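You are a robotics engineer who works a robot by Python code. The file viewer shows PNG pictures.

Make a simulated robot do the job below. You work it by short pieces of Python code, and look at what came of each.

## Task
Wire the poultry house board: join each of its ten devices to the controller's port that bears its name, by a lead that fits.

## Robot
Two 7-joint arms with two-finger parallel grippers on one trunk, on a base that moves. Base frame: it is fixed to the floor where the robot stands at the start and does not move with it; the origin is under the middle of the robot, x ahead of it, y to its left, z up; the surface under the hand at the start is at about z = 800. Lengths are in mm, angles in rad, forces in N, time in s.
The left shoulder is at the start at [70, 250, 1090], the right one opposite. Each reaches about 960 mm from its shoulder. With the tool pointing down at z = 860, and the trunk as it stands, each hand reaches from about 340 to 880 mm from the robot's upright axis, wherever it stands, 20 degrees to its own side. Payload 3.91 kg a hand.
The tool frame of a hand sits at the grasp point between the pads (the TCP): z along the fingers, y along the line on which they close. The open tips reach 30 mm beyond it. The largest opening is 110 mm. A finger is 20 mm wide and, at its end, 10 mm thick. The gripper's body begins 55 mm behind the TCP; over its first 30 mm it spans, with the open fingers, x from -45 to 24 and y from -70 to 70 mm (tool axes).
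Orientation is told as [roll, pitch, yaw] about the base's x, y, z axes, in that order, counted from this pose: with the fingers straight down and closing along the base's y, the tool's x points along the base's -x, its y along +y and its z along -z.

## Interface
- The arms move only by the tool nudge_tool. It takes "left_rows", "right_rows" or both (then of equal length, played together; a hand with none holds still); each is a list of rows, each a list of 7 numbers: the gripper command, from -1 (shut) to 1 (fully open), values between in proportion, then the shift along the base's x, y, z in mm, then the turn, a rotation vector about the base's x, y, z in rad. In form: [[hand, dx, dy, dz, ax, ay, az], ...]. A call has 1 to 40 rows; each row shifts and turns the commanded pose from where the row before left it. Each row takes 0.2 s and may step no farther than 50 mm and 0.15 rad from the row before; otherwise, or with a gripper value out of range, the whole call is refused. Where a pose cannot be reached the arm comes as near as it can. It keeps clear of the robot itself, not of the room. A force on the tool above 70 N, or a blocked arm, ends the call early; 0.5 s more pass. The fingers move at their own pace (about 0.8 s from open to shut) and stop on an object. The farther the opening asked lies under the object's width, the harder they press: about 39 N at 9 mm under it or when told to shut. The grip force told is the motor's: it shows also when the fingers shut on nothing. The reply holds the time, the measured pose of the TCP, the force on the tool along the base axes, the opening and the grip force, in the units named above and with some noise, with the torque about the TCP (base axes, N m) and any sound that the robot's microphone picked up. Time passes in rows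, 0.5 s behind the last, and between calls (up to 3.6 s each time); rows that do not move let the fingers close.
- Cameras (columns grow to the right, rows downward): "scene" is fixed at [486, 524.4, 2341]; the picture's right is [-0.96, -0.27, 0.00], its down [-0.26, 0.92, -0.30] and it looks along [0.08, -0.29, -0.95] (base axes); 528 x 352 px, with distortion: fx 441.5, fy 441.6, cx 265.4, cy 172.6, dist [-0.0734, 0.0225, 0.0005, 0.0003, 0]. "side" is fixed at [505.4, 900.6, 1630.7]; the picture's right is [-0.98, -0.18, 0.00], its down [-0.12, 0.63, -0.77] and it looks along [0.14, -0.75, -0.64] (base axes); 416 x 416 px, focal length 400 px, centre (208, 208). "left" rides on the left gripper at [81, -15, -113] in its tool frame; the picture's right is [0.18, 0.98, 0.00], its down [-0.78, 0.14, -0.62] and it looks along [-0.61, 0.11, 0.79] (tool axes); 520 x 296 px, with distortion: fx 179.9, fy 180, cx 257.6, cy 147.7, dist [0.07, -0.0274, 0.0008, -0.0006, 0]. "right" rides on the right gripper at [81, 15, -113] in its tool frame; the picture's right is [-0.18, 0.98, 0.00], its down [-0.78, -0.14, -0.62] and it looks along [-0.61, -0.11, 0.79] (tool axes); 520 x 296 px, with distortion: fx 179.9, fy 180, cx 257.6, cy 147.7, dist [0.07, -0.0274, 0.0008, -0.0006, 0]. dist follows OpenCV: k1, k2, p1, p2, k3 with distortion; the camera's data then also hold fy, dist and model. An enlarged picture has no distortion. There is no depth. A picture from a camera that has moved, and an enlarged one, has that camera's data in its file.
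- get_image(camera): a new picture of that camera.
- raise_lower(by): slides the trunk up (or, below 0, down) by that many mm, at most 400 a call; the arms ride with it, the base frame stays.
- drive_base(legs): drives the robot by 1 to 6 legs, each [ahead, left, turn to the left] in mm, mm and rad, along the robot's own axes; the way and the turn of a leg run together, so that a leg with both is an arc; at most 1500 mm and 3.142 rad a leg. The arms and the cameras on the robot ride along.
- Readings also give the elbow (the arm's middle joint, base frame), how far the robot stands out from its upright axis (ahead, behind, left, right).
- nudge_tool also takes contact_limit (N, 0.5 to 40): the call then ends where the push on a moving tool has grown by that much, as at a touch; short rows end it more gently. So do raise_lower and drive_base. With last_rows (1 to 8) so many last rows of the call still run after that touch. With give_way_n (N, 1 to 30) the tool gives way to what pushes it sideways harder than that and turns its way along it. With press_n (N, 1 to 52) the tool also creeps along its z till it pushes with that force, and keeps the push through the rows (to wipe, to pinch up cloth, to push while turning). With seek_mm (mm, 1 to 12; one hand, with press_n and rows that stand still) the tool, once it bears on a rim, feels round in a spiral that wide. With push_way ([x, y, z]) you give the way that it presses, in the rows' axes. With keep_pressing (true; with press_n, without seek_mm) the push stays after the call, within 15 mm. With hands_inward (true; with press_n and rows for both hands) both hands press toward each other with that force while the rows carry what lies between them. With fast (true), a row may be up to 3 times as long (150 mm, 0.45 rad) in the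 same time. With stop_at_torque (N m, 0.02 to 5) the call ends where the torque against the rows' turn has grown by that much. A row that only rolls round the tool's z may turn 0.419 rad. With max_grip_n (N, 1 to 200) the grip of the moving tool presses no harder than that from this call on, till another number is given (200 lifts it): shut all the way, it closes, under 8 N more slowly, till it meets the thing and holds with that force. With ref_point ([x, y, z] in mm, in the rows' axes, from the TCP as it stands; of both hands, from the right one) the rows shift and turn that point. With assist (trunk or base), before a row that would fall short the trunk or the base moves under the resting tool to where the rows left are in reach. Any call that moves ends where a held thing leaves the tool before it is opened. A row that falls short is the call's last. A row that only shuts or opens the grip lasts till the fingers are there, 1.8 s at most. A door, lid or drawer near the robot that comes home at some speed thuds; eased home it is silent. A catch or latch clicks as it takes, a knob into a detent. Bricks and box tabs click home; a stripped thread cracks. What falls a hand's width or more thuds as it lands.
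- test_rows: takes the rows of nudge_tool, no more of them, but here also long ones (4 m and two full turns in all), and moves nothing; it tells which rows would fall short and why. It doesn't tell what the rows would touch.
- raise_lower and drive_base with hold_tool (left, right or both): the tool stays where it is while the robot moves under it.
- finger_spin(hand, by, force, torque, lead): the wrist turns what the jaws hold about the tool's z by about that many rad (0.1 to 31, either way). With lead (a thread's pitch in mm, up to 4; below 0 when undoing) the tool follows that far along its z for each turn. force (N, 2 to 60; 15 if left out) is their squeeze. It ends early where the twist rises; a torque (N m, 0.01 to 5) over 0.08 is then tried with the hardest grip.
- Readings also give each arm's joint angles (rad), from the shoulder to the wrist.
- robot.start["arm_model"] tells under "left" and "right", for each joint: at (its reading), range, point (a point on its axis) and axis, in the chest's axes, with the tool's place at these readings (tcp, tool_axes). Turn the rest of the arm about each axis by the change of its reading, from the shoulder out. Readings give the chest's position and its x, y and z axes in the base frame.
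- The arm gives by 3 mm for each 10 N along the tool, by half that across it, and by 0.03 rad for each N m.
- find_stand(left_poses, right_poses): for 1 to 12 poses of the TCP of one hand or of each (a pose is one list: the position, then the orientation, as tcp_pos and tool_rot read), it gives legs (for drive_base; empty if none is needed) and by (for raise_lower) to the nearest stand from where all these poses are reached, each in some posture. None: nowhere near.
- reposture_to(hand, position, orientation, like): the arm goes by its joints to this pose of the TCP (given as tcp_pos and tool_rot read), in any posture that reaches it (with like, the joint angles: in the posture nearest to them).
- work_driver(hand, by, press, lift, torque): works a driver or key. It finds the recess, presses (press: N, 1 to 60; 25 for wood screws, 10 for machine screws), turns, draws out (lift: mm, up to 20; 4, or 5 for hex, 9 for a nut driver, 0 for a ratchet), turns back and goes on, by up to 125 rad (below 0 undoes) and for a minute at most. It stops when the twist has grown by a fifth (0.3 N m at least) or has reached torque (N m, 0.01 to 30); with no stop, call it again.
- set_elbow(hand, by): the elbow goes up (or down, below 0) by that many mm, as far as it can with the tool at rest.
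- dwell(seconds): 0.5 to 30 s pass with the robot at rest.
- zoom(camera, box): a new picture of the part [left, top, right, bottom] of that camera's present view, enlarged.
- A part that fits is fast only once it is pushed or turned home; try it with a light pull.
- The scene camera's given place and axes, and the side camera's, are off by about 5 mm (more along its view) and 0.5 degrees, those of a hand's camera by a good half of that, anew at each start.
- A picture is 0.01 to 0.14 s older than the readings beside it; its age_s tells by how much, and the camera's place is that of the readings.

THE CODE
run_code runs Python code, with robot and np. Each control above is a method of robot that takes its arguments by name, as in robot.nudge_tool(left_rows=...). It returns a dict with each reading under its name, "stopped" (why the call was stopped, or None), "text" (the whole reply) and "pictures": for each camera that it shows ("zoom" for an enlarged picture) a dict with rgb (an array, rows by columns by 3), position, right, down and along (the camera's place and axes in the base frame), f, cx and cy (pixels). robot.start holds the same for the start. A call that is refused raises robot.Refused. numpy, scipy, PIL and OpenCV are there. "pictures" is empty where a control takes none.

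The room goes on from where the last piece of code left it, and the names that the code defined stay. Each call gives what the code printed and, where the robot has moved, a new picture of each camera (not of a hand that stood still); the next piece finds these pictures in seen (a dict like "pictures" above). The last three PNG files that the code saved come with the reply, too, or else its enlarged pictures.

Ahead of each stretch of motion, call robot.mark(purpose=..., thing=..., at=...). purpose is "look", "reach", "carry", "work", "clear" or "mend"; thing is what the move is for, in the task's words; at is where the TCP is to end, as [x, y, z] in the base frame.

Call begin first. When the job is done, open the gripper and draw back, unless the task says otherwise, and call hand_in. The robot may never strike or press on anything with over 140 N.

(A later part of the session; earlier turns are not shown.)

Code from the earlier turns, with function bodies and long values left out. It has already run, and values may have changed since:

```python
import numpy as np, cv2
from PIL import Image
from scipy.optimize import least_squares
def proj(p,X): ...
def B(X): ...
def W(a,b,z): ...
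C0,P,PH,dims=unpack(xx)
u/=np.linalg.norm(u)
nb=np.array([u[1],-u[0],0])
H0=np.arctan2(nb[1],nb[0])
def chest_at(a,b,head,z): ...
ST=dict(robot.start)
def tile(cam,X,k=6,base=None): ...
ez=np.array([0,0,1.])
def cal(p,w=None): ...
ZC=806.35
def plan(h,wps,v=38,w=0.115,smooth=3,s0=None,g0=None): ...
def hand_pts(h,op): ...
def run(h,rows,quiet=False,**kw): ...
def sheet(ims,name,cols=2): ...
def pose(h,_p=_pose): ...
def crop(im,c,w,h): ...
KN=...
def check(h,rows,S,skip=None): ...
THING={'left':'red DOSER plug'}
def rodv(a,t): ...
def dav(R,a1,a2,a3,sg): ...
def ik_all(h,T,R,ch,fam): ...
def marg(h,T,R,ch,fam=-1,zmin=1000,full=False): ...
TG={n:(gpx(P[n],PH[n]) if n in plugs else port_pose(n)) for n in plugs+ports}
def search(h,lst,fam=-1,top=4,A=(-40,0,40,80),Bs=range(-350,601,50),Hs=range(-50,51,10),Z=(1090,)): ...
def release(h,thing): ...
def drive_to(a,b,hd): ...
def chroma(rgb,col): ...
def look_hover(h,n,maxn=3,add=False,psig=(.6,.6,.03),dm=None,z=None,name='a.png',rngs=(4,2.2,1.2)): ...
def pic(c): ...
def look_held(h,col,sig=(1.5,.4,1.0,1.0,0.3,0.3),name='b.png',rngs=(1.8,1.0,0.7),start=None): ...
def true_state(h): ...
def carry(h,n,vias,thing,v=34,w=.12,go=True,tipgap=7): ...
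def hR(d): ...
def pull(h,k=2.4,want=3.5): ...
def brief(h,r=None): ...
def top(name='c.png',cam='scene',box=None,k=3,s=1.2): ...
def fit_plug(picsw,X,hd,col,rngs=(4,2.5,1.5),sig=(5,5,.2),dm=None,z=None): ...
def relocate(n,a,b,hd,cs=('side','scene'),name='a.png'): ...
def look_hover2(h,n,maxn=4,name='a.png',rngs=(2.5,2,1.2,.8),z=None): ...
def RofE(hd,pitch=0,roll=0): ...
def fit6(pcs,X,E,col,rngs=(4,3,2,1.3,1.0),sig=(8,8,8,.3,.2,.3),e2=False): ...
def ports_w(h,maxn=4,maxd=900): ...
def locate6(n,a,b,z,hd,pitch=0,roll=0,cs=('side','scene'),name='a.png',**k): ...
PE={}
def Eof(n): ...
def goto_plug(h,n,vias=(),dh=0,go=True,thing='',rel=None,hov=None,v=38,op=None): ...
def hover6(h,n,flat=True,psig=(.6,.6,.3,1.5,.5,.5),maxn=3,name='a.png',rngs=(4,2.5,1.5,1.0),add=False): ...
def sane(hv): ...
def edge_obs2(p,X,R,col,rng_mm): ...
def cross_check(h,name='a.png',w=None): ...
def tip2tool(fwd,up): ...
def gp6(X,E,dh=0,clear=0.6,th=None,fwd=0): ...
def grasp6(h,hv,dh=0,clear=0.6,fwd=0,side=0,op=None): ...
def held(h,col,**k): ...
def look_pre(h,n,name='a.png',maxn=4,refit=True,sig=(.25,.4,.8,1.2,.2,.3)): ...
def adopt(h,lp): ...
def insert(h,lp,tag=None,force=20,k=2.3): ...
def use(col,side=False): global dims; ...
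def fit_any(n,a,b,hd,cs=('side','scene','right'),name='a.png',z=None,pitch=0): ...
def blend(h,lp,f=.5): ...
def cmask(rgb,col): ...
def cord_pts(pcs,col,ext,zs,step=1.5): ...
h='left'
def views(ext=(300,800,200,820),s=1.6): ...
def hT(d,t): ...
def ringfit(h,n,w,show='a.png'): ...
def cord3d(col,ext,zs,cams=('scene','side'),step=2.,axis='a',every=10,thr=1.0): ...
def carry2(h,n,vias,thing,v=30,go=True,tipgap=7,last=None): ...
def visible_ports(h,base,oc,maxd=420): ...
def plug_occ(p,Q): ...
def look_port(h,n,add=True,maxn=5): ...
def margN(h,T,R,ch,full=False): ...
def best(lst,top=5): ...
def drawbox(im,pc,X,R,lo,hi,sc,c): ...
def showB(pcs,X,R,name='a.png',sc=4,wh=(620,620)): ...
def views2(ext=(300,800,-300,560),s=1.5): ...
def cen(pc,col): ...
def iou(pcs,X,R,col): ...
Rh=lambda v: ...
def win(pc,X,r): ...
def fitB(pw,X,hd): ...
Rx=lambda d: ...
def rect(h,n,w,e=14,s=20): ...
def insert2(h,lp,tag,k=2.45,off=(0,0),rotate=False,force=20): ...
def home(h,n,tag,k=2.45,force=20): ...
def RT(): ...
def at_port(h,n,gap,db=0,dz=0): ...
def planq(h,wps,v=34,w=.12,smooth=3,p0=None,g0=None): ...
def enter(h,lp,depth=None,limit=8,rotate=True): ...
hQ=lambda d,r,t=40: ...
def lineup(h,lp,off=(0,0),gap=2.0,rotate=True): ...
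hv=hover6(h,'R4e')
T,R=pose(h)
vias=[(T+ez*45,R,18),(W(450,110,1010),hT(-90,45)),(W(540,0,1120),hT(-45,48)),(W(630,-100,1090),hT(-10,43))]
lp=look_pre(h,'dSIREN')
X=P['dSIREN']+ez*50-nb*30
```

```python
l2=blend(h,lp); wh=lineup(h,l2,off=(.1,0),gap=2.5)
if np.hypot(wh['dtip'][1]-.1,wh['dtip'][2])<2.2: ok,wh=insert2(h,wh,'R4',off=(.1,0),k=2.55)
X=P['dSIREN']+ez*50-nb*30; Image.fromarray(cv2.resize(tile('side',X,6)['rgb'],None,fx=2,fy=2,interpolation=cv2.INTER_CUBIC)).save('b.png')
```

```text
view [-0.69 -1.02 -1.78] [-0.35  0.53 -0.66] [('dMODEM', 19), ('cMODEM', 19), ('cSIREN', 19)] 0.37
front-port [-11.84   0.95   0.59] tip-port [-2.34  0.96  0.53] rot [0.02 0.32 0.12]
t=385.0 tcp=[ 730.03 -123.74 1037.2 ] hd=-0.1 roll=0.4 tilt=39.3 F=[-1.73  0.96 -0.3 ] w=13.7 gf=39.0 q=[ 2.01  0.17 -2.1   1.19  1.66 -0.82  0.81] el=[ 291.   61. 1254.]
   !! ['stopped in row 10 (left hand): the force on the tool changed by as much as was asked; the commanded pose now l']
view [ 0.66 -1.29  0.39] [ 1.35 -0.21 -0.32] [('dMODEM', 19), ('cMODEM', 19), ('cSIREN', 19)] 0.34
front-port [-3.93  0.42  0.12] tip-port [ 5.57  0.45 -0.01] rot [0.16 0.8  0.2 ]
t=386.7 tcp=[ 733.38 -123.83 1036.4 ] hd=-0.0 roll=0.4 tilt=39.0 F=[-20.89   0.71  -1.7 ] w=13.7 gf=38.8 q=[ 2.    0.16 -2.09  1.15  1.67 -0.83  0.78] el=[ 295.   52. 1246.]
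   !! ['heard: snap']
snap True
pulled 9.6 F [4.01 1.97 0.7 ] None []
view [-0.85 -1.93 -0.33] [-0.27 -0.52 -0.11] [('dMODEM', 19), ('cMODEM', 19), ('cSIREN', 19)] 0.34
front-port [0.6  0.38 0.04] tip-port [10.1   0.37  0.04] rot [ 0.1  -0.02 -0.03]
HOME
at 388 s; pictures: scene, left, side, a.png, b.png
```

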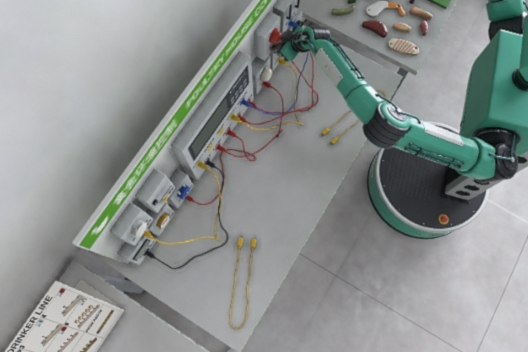

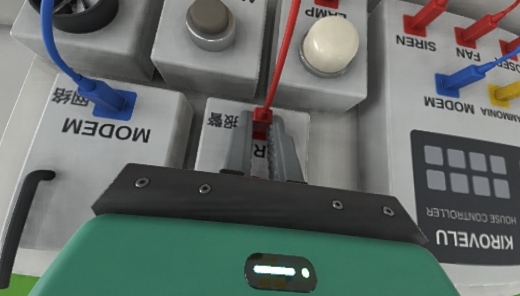

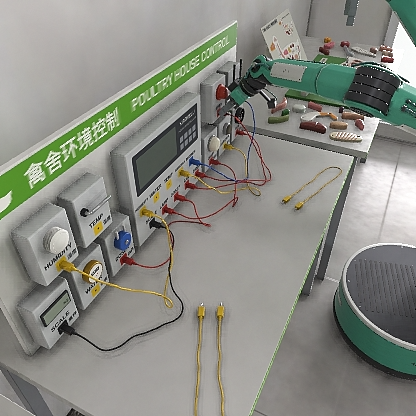

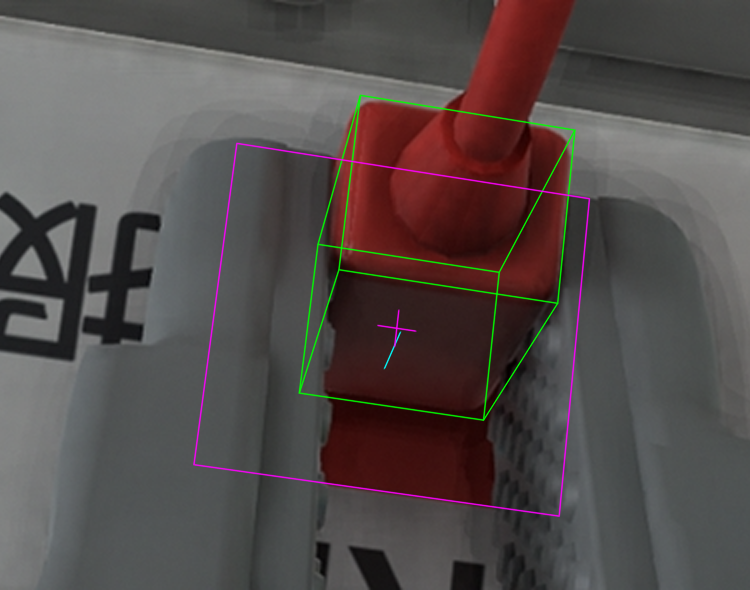

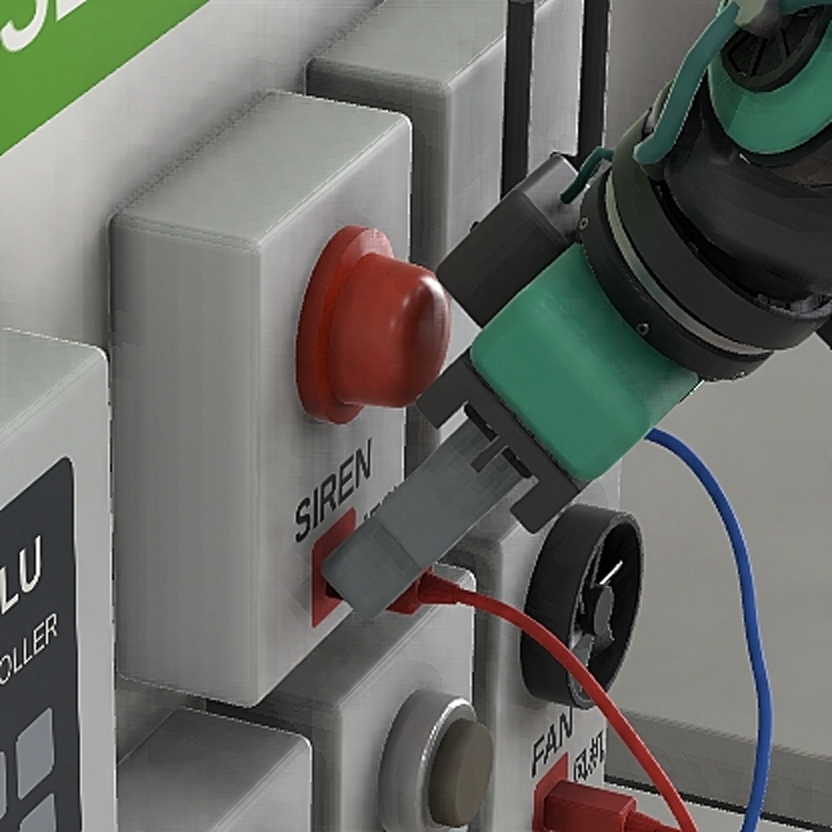

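```python
use('y')
fit_any('Y4c',471,-31,73,cs=('side','scene'),name='a.png')
TG['tail1']=gp6(W(470,100,ZC),[H0+np.radians(-120),0,0]); TG['tail2']=gp6(W(450,60,ZC),[H0+np.radians(-135),0,0])
TG['Y1t']=gp6(W(480,470,ZC),[H0+np.radians(-70),0,0])
lst=['dTEMP','cTEMP','tail1','tail2','Y1a','Y1b','Y1t','cWATER','dWATER']; out=[]
for a in(-50,-20,10):
    for b in range(-150,151,50):
        for hd in(-10,0,7,15,25):
            ch=chest_at(a,b,H0+np.radians(hd),1090); ms=[margN('left',*TG[n],ch) for n in lst]; out.append((round(float(min(ms)),2),a,b,hd,np.round(ms,2).tolist()))
out.sort(reverse=True)
for o in out[:10]: print(o)
X=P['dTEMP']+ez*70-nb*10; ps_=[cal(tile(c,X,6)) for c in('side','scene')]; outs=[]
for pc in ps_:
    im=cv2.resize(pc['rgb'],None,fx=2,fy=2,interpolation=cv2.INTER_CUBIC)
    for db in(-40,0,40):
        for dz in(40,80,120):
            q=proj(pc,[P['dTEMP']+u*db+ez*dz-nb*d for d in(0,10,20,30)])*2
            for i,qq in enumerate(q): cv2.circle(im,tuple(np.round(qq).astype(int).tolist()),3 if i==0 else 2,(255,0,0) if i==0 else (0,255,0),-1)
    outs.append(crop(im,proj(pc,X)*2,700,700))
sheet(outs,'b.png',2)
```

```text
0 [470.87 -31.68 805.35] [73.02 -0.55  0.63] [37, 38] 74.0
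45 [470.87 -31.69 805.34] [72.97 -0.47  0.8 ] [37, 39] 74.9
90 [470.91 -31.59 805.35] [ 71.8    0.83 105.74] [36, 38] 64.4
-45 [470.91 -31.59 805.38] [ 71.95   0.42 -73.78] [36, 38] 64.4
=> [470.87 -31.69 805.34] [72.97 -0.47  0.8 ] flat
(0.56, 10, 50, 15, [0.83, 0.75, 0.57, 0.56, 0.57, 0.57, 0.58, 0.78, 0.62])
(0.56, -20, -50, 7, [0.75, 0.74, 0.56, 0.58, 0.56, 0.59, 0.56, 0.76, 0.6])
(0.55, 10, 0, 15, [0.8, 0.77, 0.55, 0.57, 0.59, 0.56, 0.59, 0.77, 0.63])
(0.55, 10, 0, 7, [0.8, 0.78, 0.61, 0.56, 0.55, 0.57, 0.55, 0.75, 0.63])
(0.55, -20, 0, 7, [0.81, 0.76, 0.59, 0.56, 0.57, 0.59, 0.55, 0.75, 0.63])
(0.54, 10, 50, 7, [0.79, 0.76, 0.59, 0.58, 0.55, 0.54, 0.54, 0.78, 0.62])
(0.54, 10, -50, 15, [0.72, 0.78, 0.58, 0.54, 0.55, 0.58, 0.54, 0.74, 0.58])
(0.54, -20, 100, 15, [0.85, 0.61, 0.55, 0.54, 0.61, 0.59, 0.62, 0.73, 0.63])
(0.54, -20, 50, 15, [0.78, 0.7, 0.54, 0.54, 0.59, 0.61, 0.57, 0.76, 0.64])
(0.54, -20, 50, 7, [0.78, 0.79, 0.58, 0.54, 0.6, 0.57, 0.6, 0.75, 0.65])
at 388 s; pictures: a.png, b.png
```

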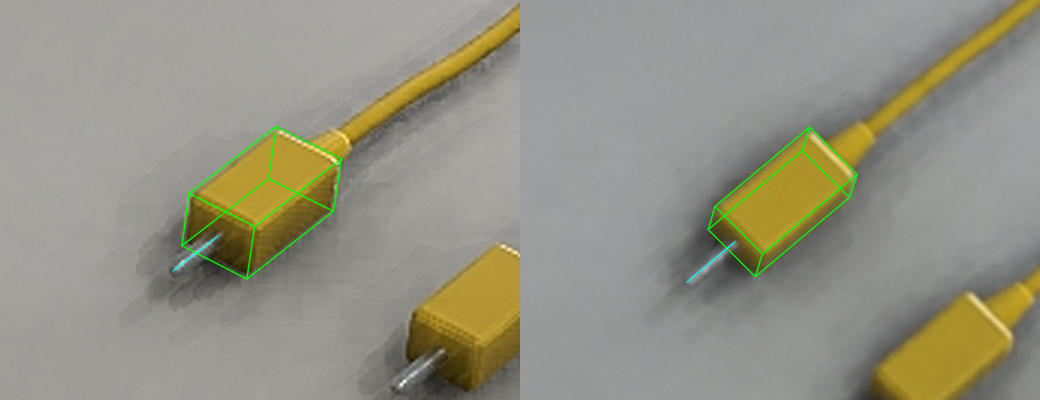

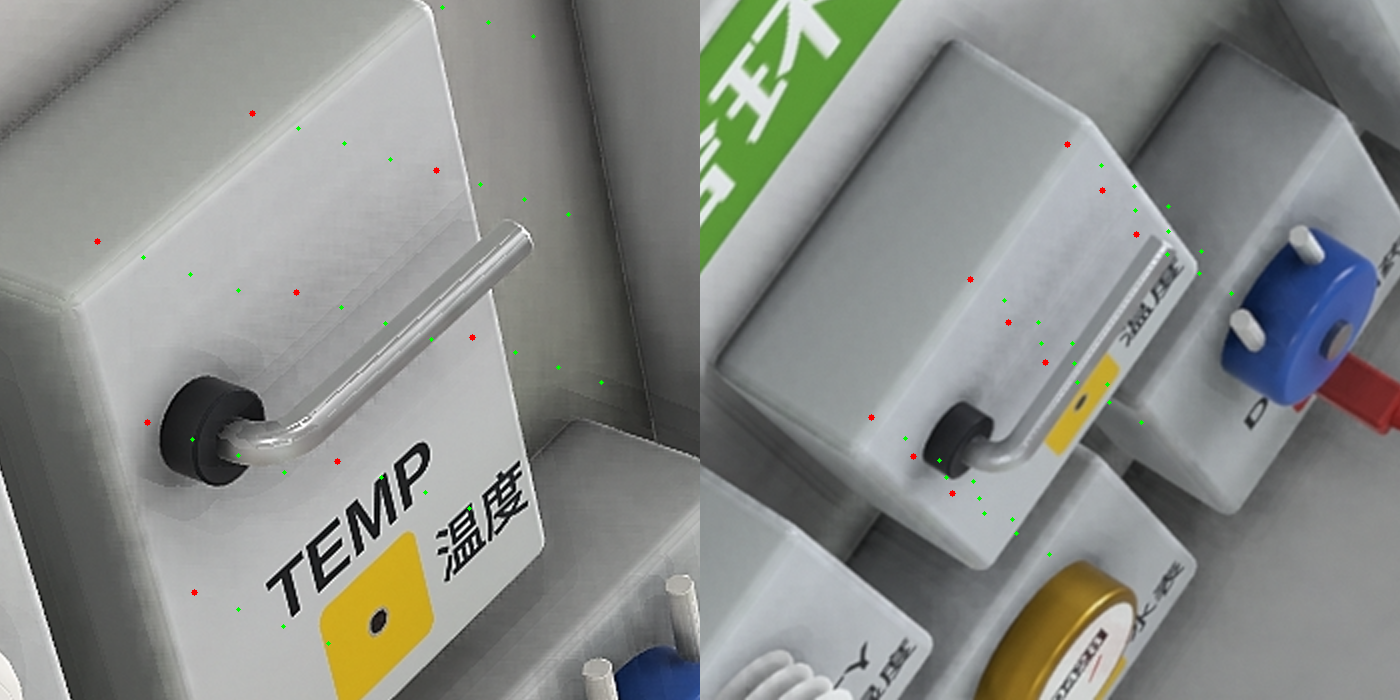

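```python
def px(pc,q): return (proj(pc,X)*2-350+np.array(q))/2
pts={'end':((517,234),(1160-700,243)),'bend':((285,440),(1012-700,458))}
for k,(q1,q2) in pts.items():
    s=least_squares(lambda Y:np.r_[proj(ps_[0],Y)-px(ps_[0],q1),proj(ps_[1],Y)-px(ps_[1],q2)],X); print(k,B(s.x-P['dTEMP']),s.fun)
Ts,Rs=at_port(h,'dTEMP',0)
for op in(14,34):
    f,r_=hand_pts(h,op); q=B(np.vstack([f,r_])@Rs.T+Ts-P['dTEMP']); m=(q[:,1]>-46)&(q[:,1]<36)
    print(op,(np.hypot(q[m,0]+20,q[m,2]-74)-3.5).min())
```

```text
end [-19.14 -37.04  73.55] [-1.11 -0.06  1.53  0.  ]
bend [-19.09  27.87  73.62] [ 0.44  0.02 -0.63  0.02]
14 24.412580423137076
34 24.412580423137076
at 388 s; pictures: none, as the robot has not moved
```

```python
KN['dTEMP']=[(6,24)]; use('y'); P['Y4c'][2]=ZC
goto_plug('left','Y4c',vias=[(W(590,-110,1060),hR(20)),(W(480,-60,950),hR(65))],rel='dSIREN',thing='yellow lead for the temperature sensor',go=True,v=36,hov=ez*40)
USEPL=False; hv=hover6(h,'Y4c'); print(sane(hv))
if sane(hv):
    grasp6(h,hv,clear=0.9); p=held(h,'y')
```

```text
18 rows; every row is in reach | f_table=41.4@18 f_face=3.1@0 f_knob=11.8@2 b_face=20.8@0 b_knob=9.2@0 | {'q': array([ 2.11,  0.13, -2.45,  1.88,  1.51, -1.28,  2.59]), 'margin': np.float64(0.12), 'elbow_min': 1246, 'err': np.float64(0.0), 'elbow': array([ 281.,   42., 1285.])}
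at grasp {'f_table': 1.4, 'b_table': 23.1} margin 0.4
t=393.6 tcp=[463.03 -48.43 871.2 ] hd=73.0 roll=-0.0 tilt=39.8 F=[0.4  0.43 0.  ] w=33.8 gf=0.0 q=[ 1.95  0.3  -2.22  1.9   1.35 -1.54  2.56] el=[ 278.  108. 1223.]
hover Y4c w [ 0.71 -0.95 -0.03] [-0.22 -0.21 -0.35] [] 34 edge px 0.54 plug moved [-0.28  0.21  0.  ] [0.25 0.   0.  ] true-read [-0.18 -1.39  0.42]
True
{'f_table': (0.9, 6)}
t=395.6 tcp=[465.97 -47.08 831.2 ] hd=73.1 roll=0.0 tilt=39.8 F=[ 0.32 -0.01 -0.4 ] w=13.9 gf=39.5 q=[ 1.83  0.31 -2.2   1.86  1.26 -1.56  2.58] el=[ 288.  113. 1182.]
inhand n 48 rms 0.7 v [-0.08  0.11  0.08 -0.51  0.03 -0.02] tool [ 3.33 -0.12 29.61] rot vs nominal [ 0.01 -0.46  0.1 ]
held: rel [  2.53 -22.8  154.84] plug centre from fingertip centre (fwd,side,up) [-2.08  0.11 -0.82] rot [-0.02 -0.51  0.03] tilt 39.77 z-ZC 0.54
at 396 s; pictures: scene, left, side, a.png, b.png
```

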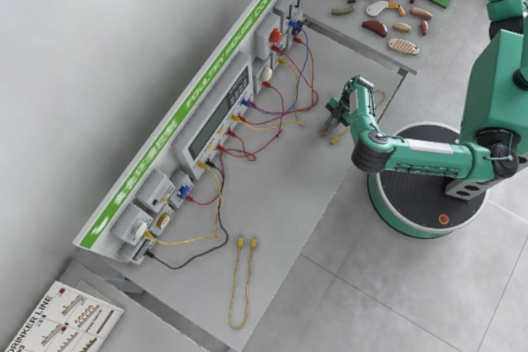

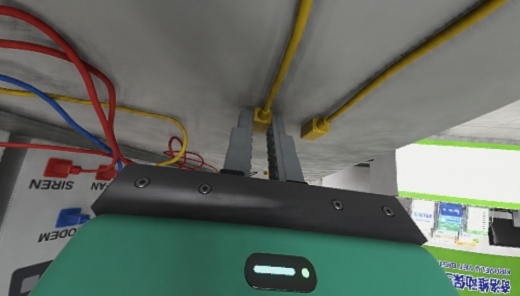

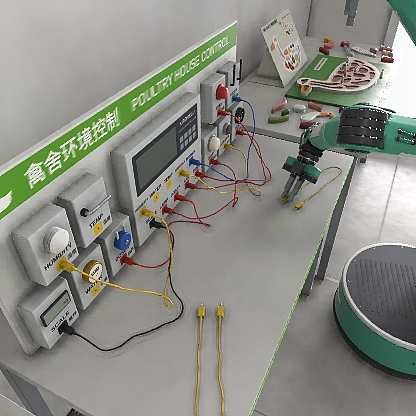

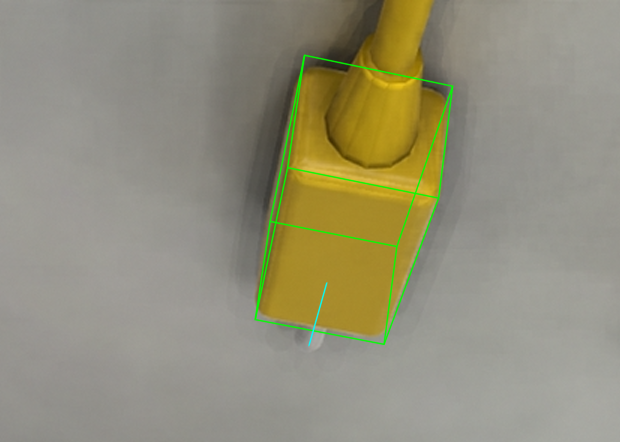

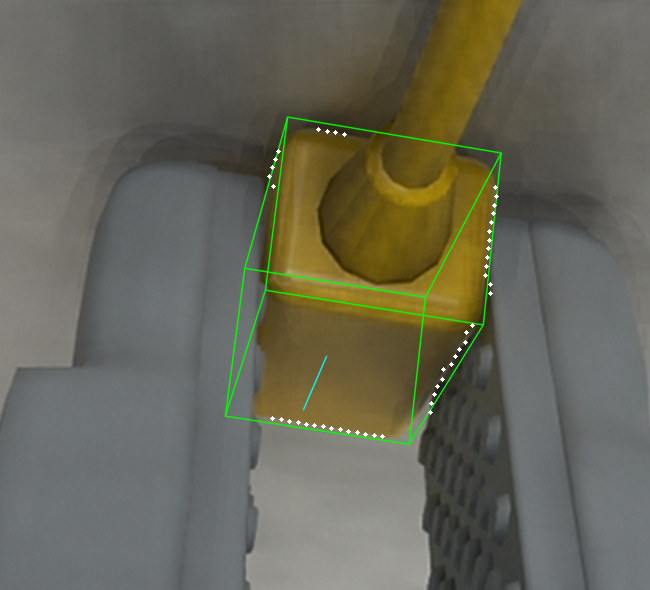

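```python
THING[h]='yellow lead for the temperature sensor'; T,R=pose(h)
rows,S=plan(h,[(T+ez*45,R,-1,20),(W(490,20,1020),hR(30),-1,32)],s0=true_state(h)); check(h,rows,S)
robot.mark(purpose='carry',thing=THING[h],at=at_port(h,'dTEMP',0)[0].tolist()); run(h,rows)
r=drive_to(-30,0,15); brief(h,r); top('c.png')
```

```text
11 rows; every row is in reach | f_table=1.0@0 b_table=22.8@0 | {'q': array([ 2.2 ,  0.71, -2.13,  2.03,  1.21, -1.23,  1.64]), 'margin': np.float64(0.37), 'elbow_min': 1179, 'err': np.float64(0.0), 'elbow': array([ 142.,  219., 1269.])}
t=398.3 tcp=[ 490.59   20.96 1020.9 ] hd=30.3 roll=0.1 tilt=40.2 F=[ 0.55 -0.47  0.1 ] w=13.9 gf=39.3 q=[ 2.21  0.7  -2.14  2.04  1.22 -1.23  1.64] el=[ 139.  218. 1269.]
base [-25.    -2.75   0.  ] 14.908485221251055 None
t=400.7 tcp=[ 511.63  362.87 1022.9 ] hd=29.9 roll=0.1 tilt=40.5 F=[-0.52 -0.36 -0.3 ] w=13.9 gf=38.4 q=[ 2.21  0.71 -2.13  2.05  1.21 -1.23  1.64] el=[ 160.  563. 1273.]
at 401 s; pictures: scene, right, left, side, c.png
```

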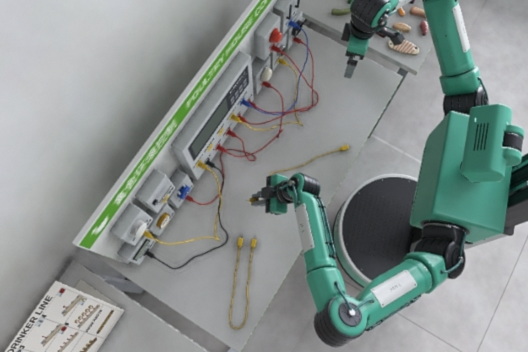

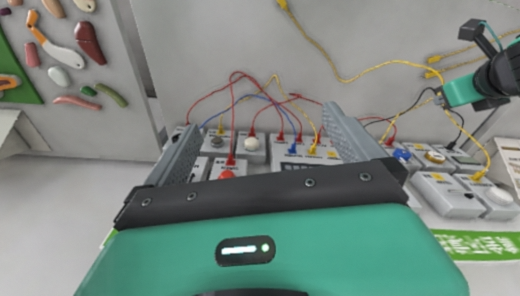

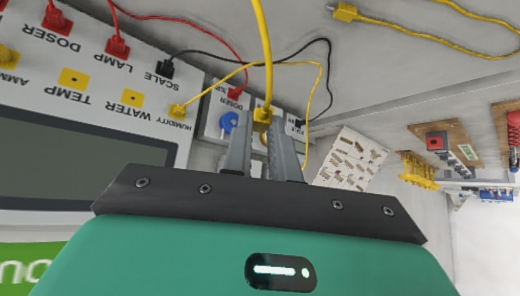

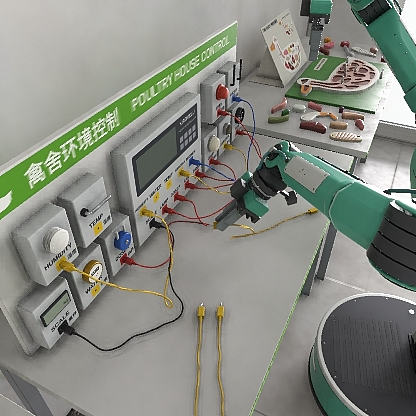

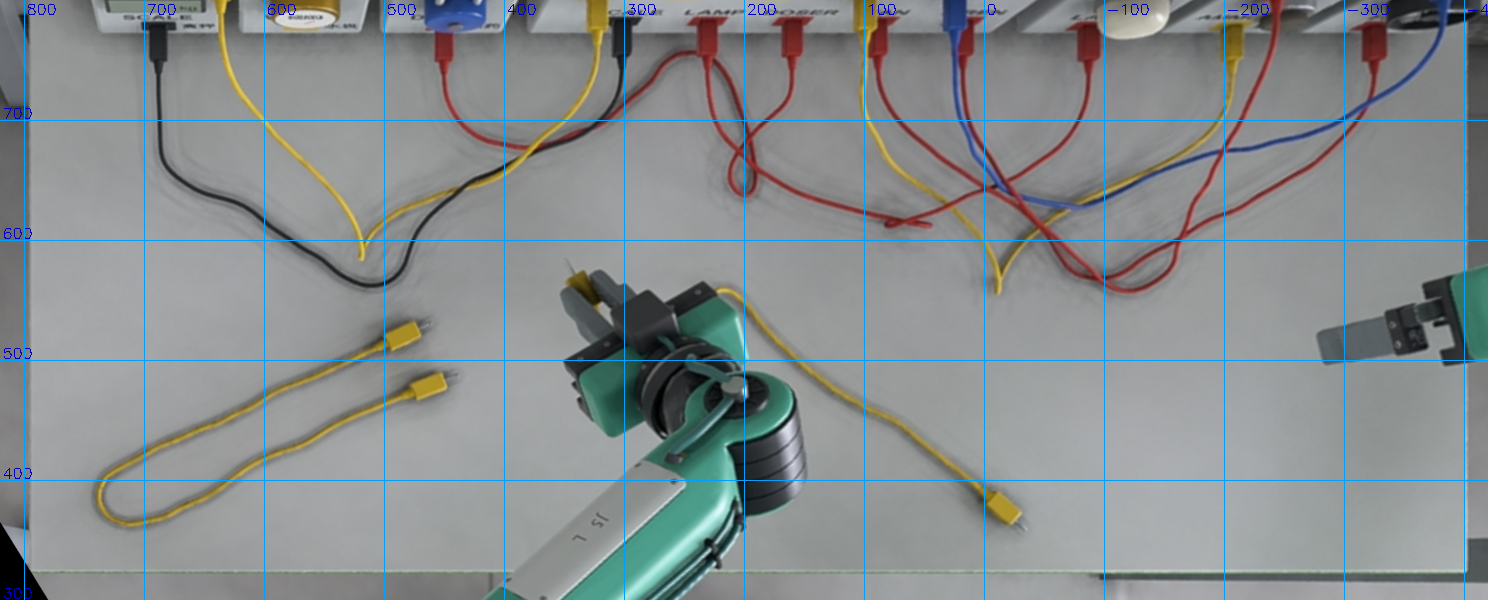

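```python
USEPL=False; w_,_=ports_w('left'); USEPL=True
carry(h,'dTEMP',[(W(610,470,1060),hR(10))],THING[h],v=28,tipgap=6.5)
lp=look_pre(h,'dTEMP'); top('c.png')
```

```text
view left [ 0.66 -0.92  0.71] [-0.49 -0.42 -0.26] ['cWATER', 'cTEMP'] 0.21
13 rows; every row is in reach | f_face=24.4@13 f_knob=42.8@13 b_face=41.9@13 b_knob=37.5@13 | {'q': array([ 1.91,  0.63, -1.97,  1.1 ,  1.78, -0.84,  0.2 ]), 'margin': np.float64(0.43), 'elbow_min': 1195, 'err': np.float64(0.0), 'elbow': array([ 224.,  551., 1195.])}
t=403.8 tcp=[ 714.8   517.37 1035.5 ] hd=-0.2 roll=-0.2 tilt=39.2 F=[ 0.14 -0.48 -0.1 ] w=13.9 gf=39.2 q=[ 1.91  0.64 -1.96  1.12  1.77 -0.85  0.2 ] el=[ 222.  554. 1196.]
view [-1.45  0.29 -0.73] [-1.27  0.57 -0.47] [('dWATER', 28), ('cWATER', 28), ('dHUM', 19), ('cHUM', 18)] 0.31
inhand n 48 rms 0.91 v [-0.13  0.08 -0.01 -0.03  0.12 -0.12] tool [ 2.66  0.59 29.69] rot vs nominal [-0.18 -0.61  0.22]
tip-port: table fit [-5.32  1.46 -0.92] refit [-5.45  1.59 -0.91] rot [-0.24  0.17 -0.09] [-0.36  0.15  0.03]
at 404 s; pictures: scene, left, side, a.png, c.png
```

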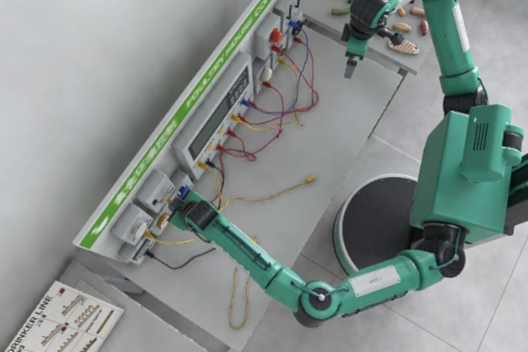

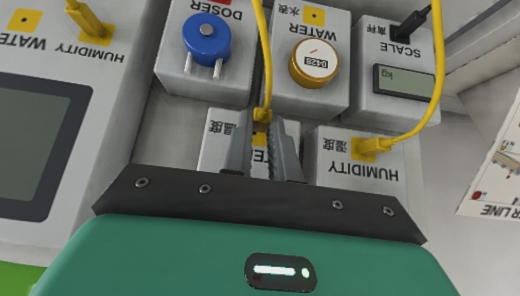

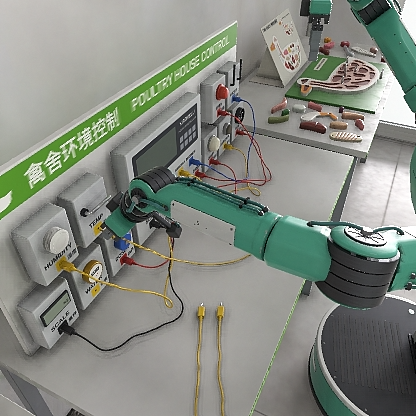

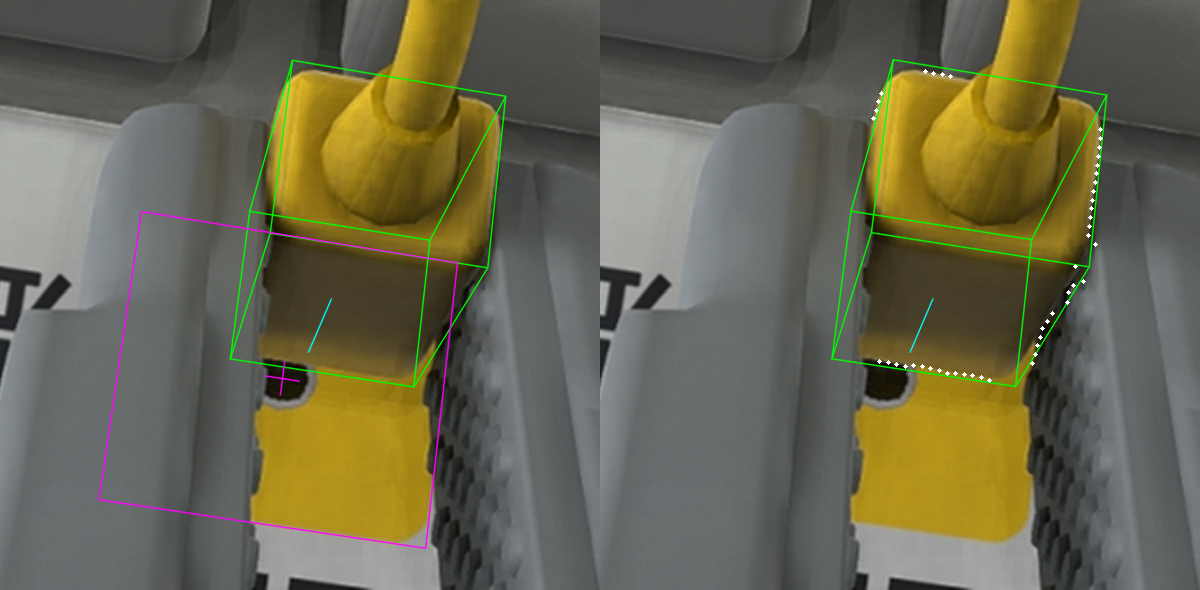

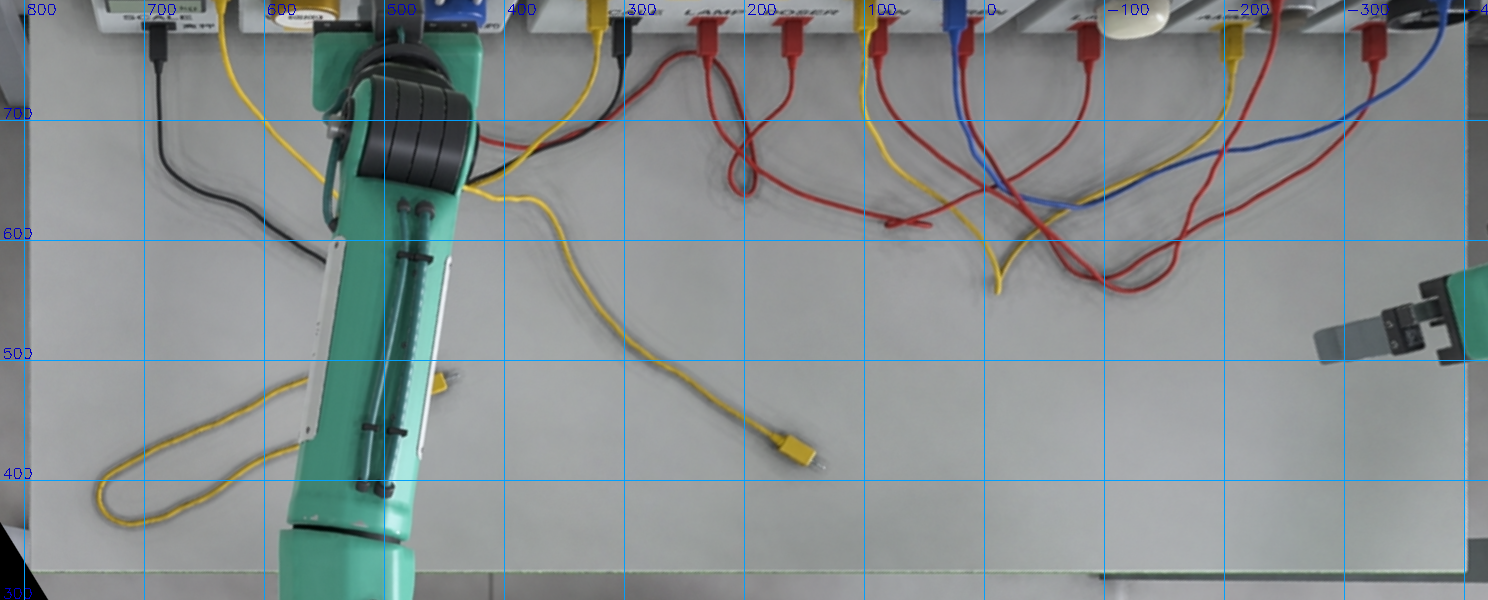

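```python
l2=blend(h,lp); wh=lineup(h,l2,off=(.1,0),gap=2.5)
if np.hypot(wh['dtip'][1]-.1,wh['dtip'][2])<2.2: ok,wh=insert2(h,wh,'Y4',off=(.1,0),k=2.55)
```

```text
view [-0.1   0.42 -0.25] [ 0.29 -1.27  0.42] [('dWATER', 28), ('cWATER', 28), ('dHUM', 19)] 0.2
front-port [-17.    -0.42   0.43] tip-port [-3.   -0.42  0.4 ] rot [-0.32  0.15 -0.  ]
t=408.0 tcp=[ 729.25  517.01 1036.8 ] hd=-0.3 roll=-0.0 tilt=39.1 F=[-2.2  -0.31 -0.1 ] w=13.9 gf=39.1 q=[ 1.89  0.6  -1.94  1.05  1.78 -0.86  0.17] el=[ 236.  547. 1192.]
   !! ['stopped in row 12 (left hand): the force on the tool changed by as much as was asked; the commanded pose now l']
view [ 1.08  0.23 -1.87] [ 1.23 -0.27 -0.95] [('dHUM', 19), ('cHUM', 18), ('dSCALE', 19)] 0.39
front-port [-6.15  0.14  0.51] tip-port [7.85 0.12 0.43] rot [-0.16  0.34 -0.09]
t=409.6 tcp=[ 732.25  517.44 1036.4 ] hd=-0.5 roll=-0.3 tilt=38.6 F=[-18.81  -2.96  -1.6 ] w=13.9 gf=39.4 q=[ 1.87  0.58 -1.92  1.    1.79 -0.88  0.14] el=[ 244.  538. 1188.]
   !! ['heard: snap']
snap True
pulled 8.7 F [ 4.23 -0.25 -1.8 ] None []
view [-0.35  0.61 -0.57] [-0.05  0.49  0.05] [('dHUM', 19), ('cHUM', 18), ('dSCALE', 19)] 0.29
front-port [-1.14  0.18  0.36] tip-port [12.86  0.17  0.37] rot [-0.3  -0.04 -0.05]
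HOME
at 411 s; pictures: scene, left, side, a.png
```

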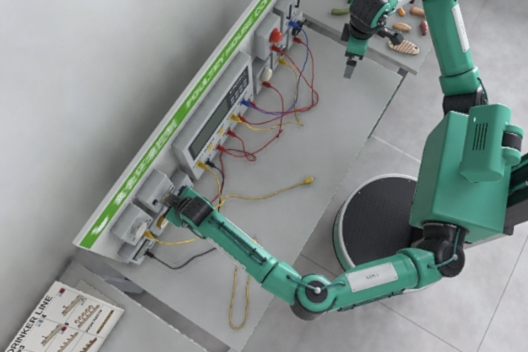

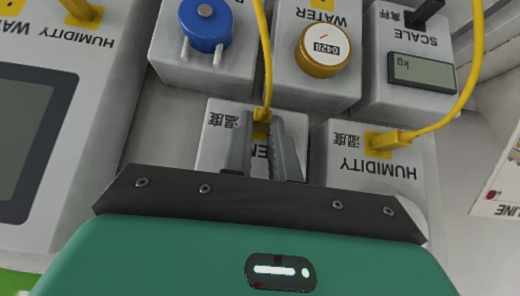

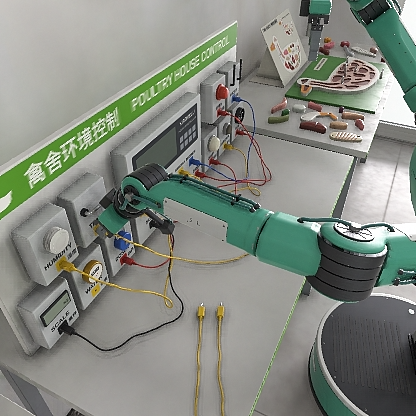

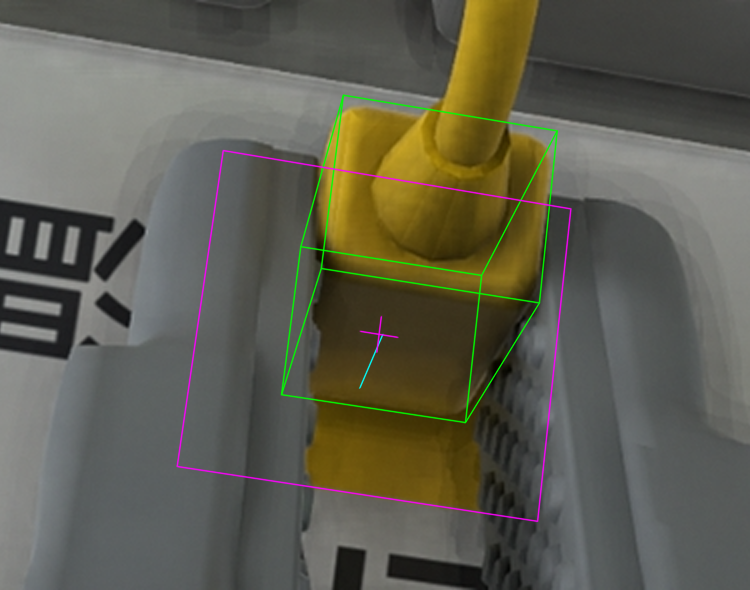

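```python
fit_any('Y4d',432,165,-122,cs=('side','scene'),name='c.png')
goto_plug('left','Y4d',vias=[(W(610,450,1080),hR(-15)),(W(500,260,980),hR(-85))],rel='dTEMP',thing=THING[h],go=False,v=38,hov=ez*40)
```

```text
0 [428.14 166.18 806.13] [-126.21    0.99    1.03] [0, 38] 37.5
45 [428.04 165.94 806.09] [-127.2    -2.69   25.73] [0, 39] 37.9
90 [428.04 166.04 806.17] [-126.87   -1.47   78.68] [0, 38] 37.5
-45 [428.   165.87 806.09] [-127.43   -3.29  -51.98] [0, 37] 35.9
=> [428.04 165.94 806.09] [-127.2    -2.69   25.73] flat
26 rows; every row is in reach | f_table=41.4@26 f_face=5.7@0 f_knob=29.8@2 b_face=23.3@0 b_knob=24.7@0 | {'q': array([ 1.52,  0.57, -1.7 ,  1.69,  2.22, -1.32, -1.5 ]), 'margin': np.float64(0.6), 'elbow_min': 1071, 'err': np.float64(0.0), 'elbow': array([ 259.,  542., 1071.])}
at grasp {'f_table': 1.4, 'b_table': 23.1} margin 0.58
at 411 s; pictures: scene, side, c.png
```

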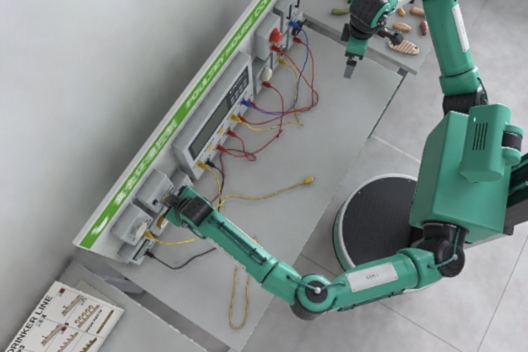

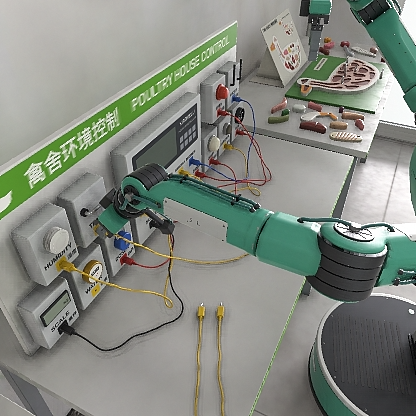

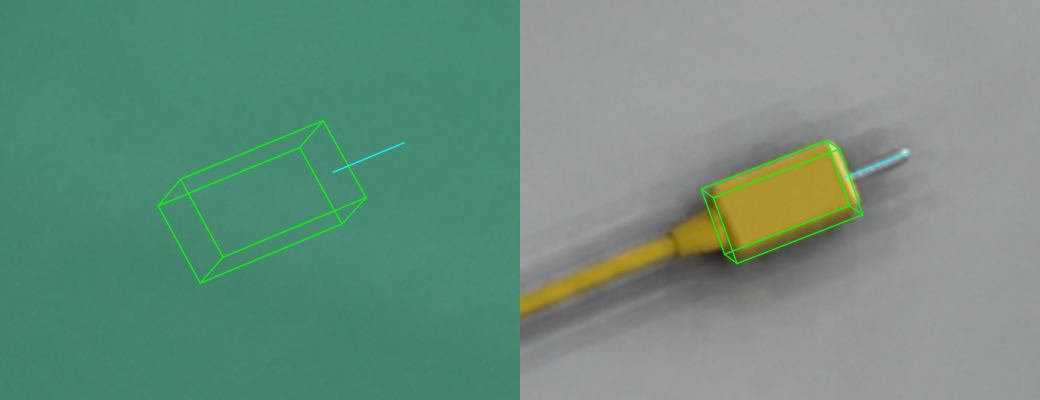

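```python
use('y'); P['Y4d']=W(428.2,166.3,ZC); PH['Y4d']=H0+np.radians(-126.2); PE['Y4d']=np.array([PH['Y4d'],0,0])
goto_plug('left','Y4d',vias=[(W(610,450,1080),hR(-15)),(W(500,260,980),hR(-85))],rel='dTEMP',thing=THING[h],go=True,v=38,hov=ez*40)
USEPL=False; use('y',True); P['Y4s']=P['Y4d']+ez*1.1; PE['Y4s']=PE['Y4d']; PH['Y4s']=PH['Y4d']; hv2=hover6(h,'Y4s',flat=False,psig=(.6,.6,.1,1.5,.1,.1),name='b.png')
use('y'); hv=hover6(h,'Y4d'); print(sane(hv))
```

```text
26 rows; every row is in reach | f_table=41.4@26 f_face=5.7@0 f_knob=29.8@2 b_face=23.3@0 b_knob=24.7@0 | {'q': array([ 1.52,  0.58, -1.7 ,  1.7 ,  2.21, -1.31, -1.49]), 'margin': np.float64(0.6), 'elbow_min': 1071, 'err': np.float64(0.0), 'elbow': array([ 257.,  544., 1071.])}
at grasp {'f_table': 1.4, 'b_table': 23.1} margin 0.58
t=418.6 tcp=[437.11 180.41 870.2 ] hd=-125.9 roll=0.2 tilt=39.9 F=[-0.11 -0.34 -0.5 ] w=33.9 gf=0.1 q=[ 1.51  0.59 -1.69  1.71  2.2  -1.3  -1.48] el=[ 252.  543. 1072.]
hover Y4s w [-1.39 -0.52  1.22] [-0.43  0.54 -0.15] [] 28 edge px 1.01 plug moved [ 0.35  0.26 -0.01] [-0.47  0.   -0.  ] true-read [-0.06 -1.72  1.65]
hover Y4d w [-0.79  0.56  0.38] [ 0.1   0.28 -0.31] [] 25 edge px 0.62 plug moved [ 0.27 -0.1  -0.  ] [ 0.28 -0.    0.  ] true-read [ 0.2  -0.49  0.73]
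True
at 419 s; pictures: scene, left, side, b.png, a.png
```

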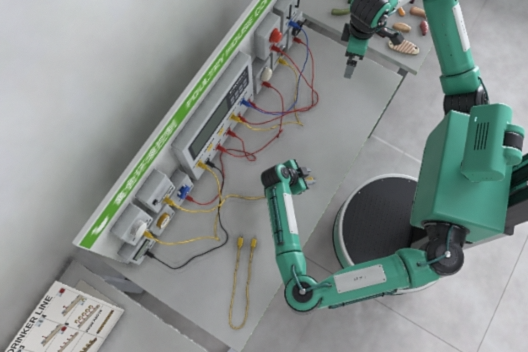

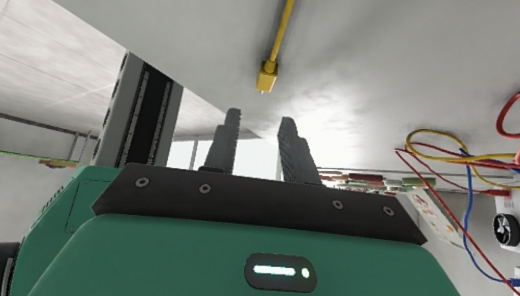

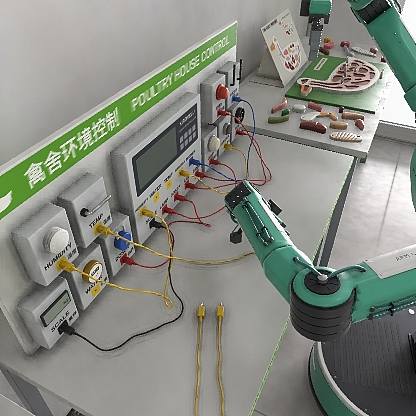

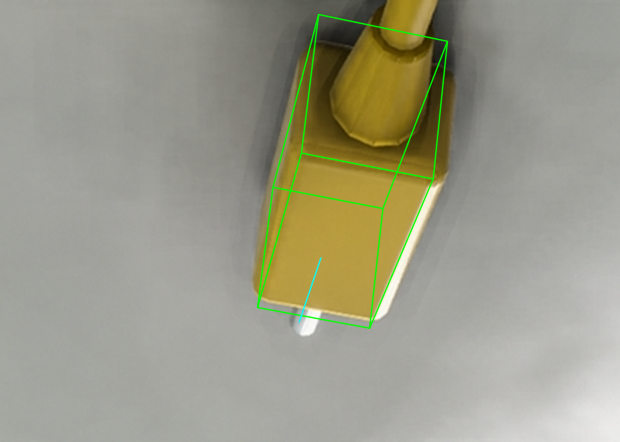

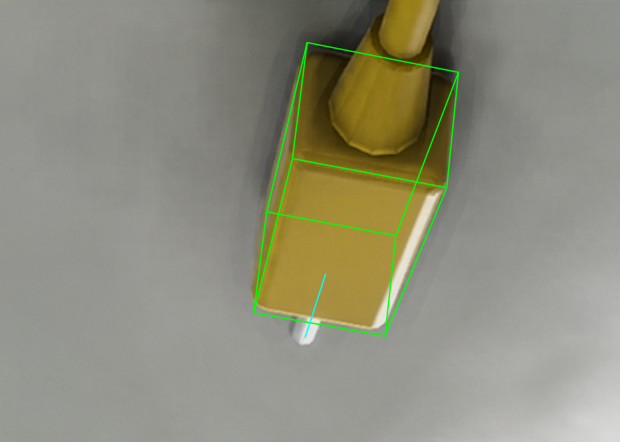

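```python
grasp6(h,hv,clear=0.9); p=held(h,'y')
if 13<ST['left_grip_width']<14.6:
    T,R=pose(h); USEPL=True
    carry(h,'cTEMP',[(T+ez*45,R,18),(W(490,170,980),hR(-80)),(W(600,200,1010),hR(-20))],THING[h],v=32,tipgap=6.5)
    lp=look_pre(h,'cTEMP'); top('c.png')
```

```text
{'f_table': (0.9, 6)}
t=420.5 tcp=[439.2 178.2 829.2] hd=-126.2 roll=-0.1 tilt=40.0 F=[ 0.21  0.37 -0.7 ] w=13.8 gf=38.8 q=[ 1.47  0.57 -1.73  1.68  2.18 -1.27 -1.52] el=[ 255.  539. 1053.]
inhand n 45 rms 0.74 v [-0.08  0.18  0.06  0.11  0.01 -0.07] tool [ 0.56 -0.32 27.55] rot vs nominal [-0.11  0.01  0.11]
held: rel [  2.6  -22.81 154.85] plug centre from fingertip centre (fwd,side,up) [-2.08  0.18 -0.84] rot [-0.07  0.11  0.01] tilt 40.14 z-ZC 1.97
25 rows; every row is in reach | f_table=2.4@0 f_face=24.5@25 f_plugged=42.5@25 b_table=24.0@0 b_face=42.3@25 b_plugged=44.5@25 | {'q': array([ 1.96,  0.22, -2.15,  1.39,  1.4 , -0.74,  1.09]), 'margin': np.float64(0.41), 'elbow_min': 1052, 'err': np.float64(0.0), 'elbow': array([ 313.,  423., 1229.])}
t=426.4 tcp=[712.08 214.15 957.6 ] hd=0.0 roll=0.2 tilt=39.9 F=[-0.08  0.29 -1.  ] w=13.8 gf=38.7 q=[ 1.94  0.25 -2.11  1.41  1.37 -0.78  1.09] el=[ 310.  431. 1226.]
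view [ 1.65 -1.62 -0.81] [-0.13 -0.52 -0.6 ] [('cWATER', 28), ('cAMM', 18), ('cDOSER', 22), ('cLAMP', 19)] 0.62
inhand n 47 rms 1.07 v [-0.12  0.11 -0.13 -0.89  0.11 -0.92] tool [ 2.52 -0.75 30.37] rot vs nominal [-1.05 -0.69  0.09]
tip-port: table fit [-7.22  0.71 -1.85] refit [-7.34  0.88 -1.55] rot [0.08 0.26 0.  ] [-0.83 -0.62  0.11]
at 426 s; pictures: scene, left, side, b.png, a.png, c.png
```

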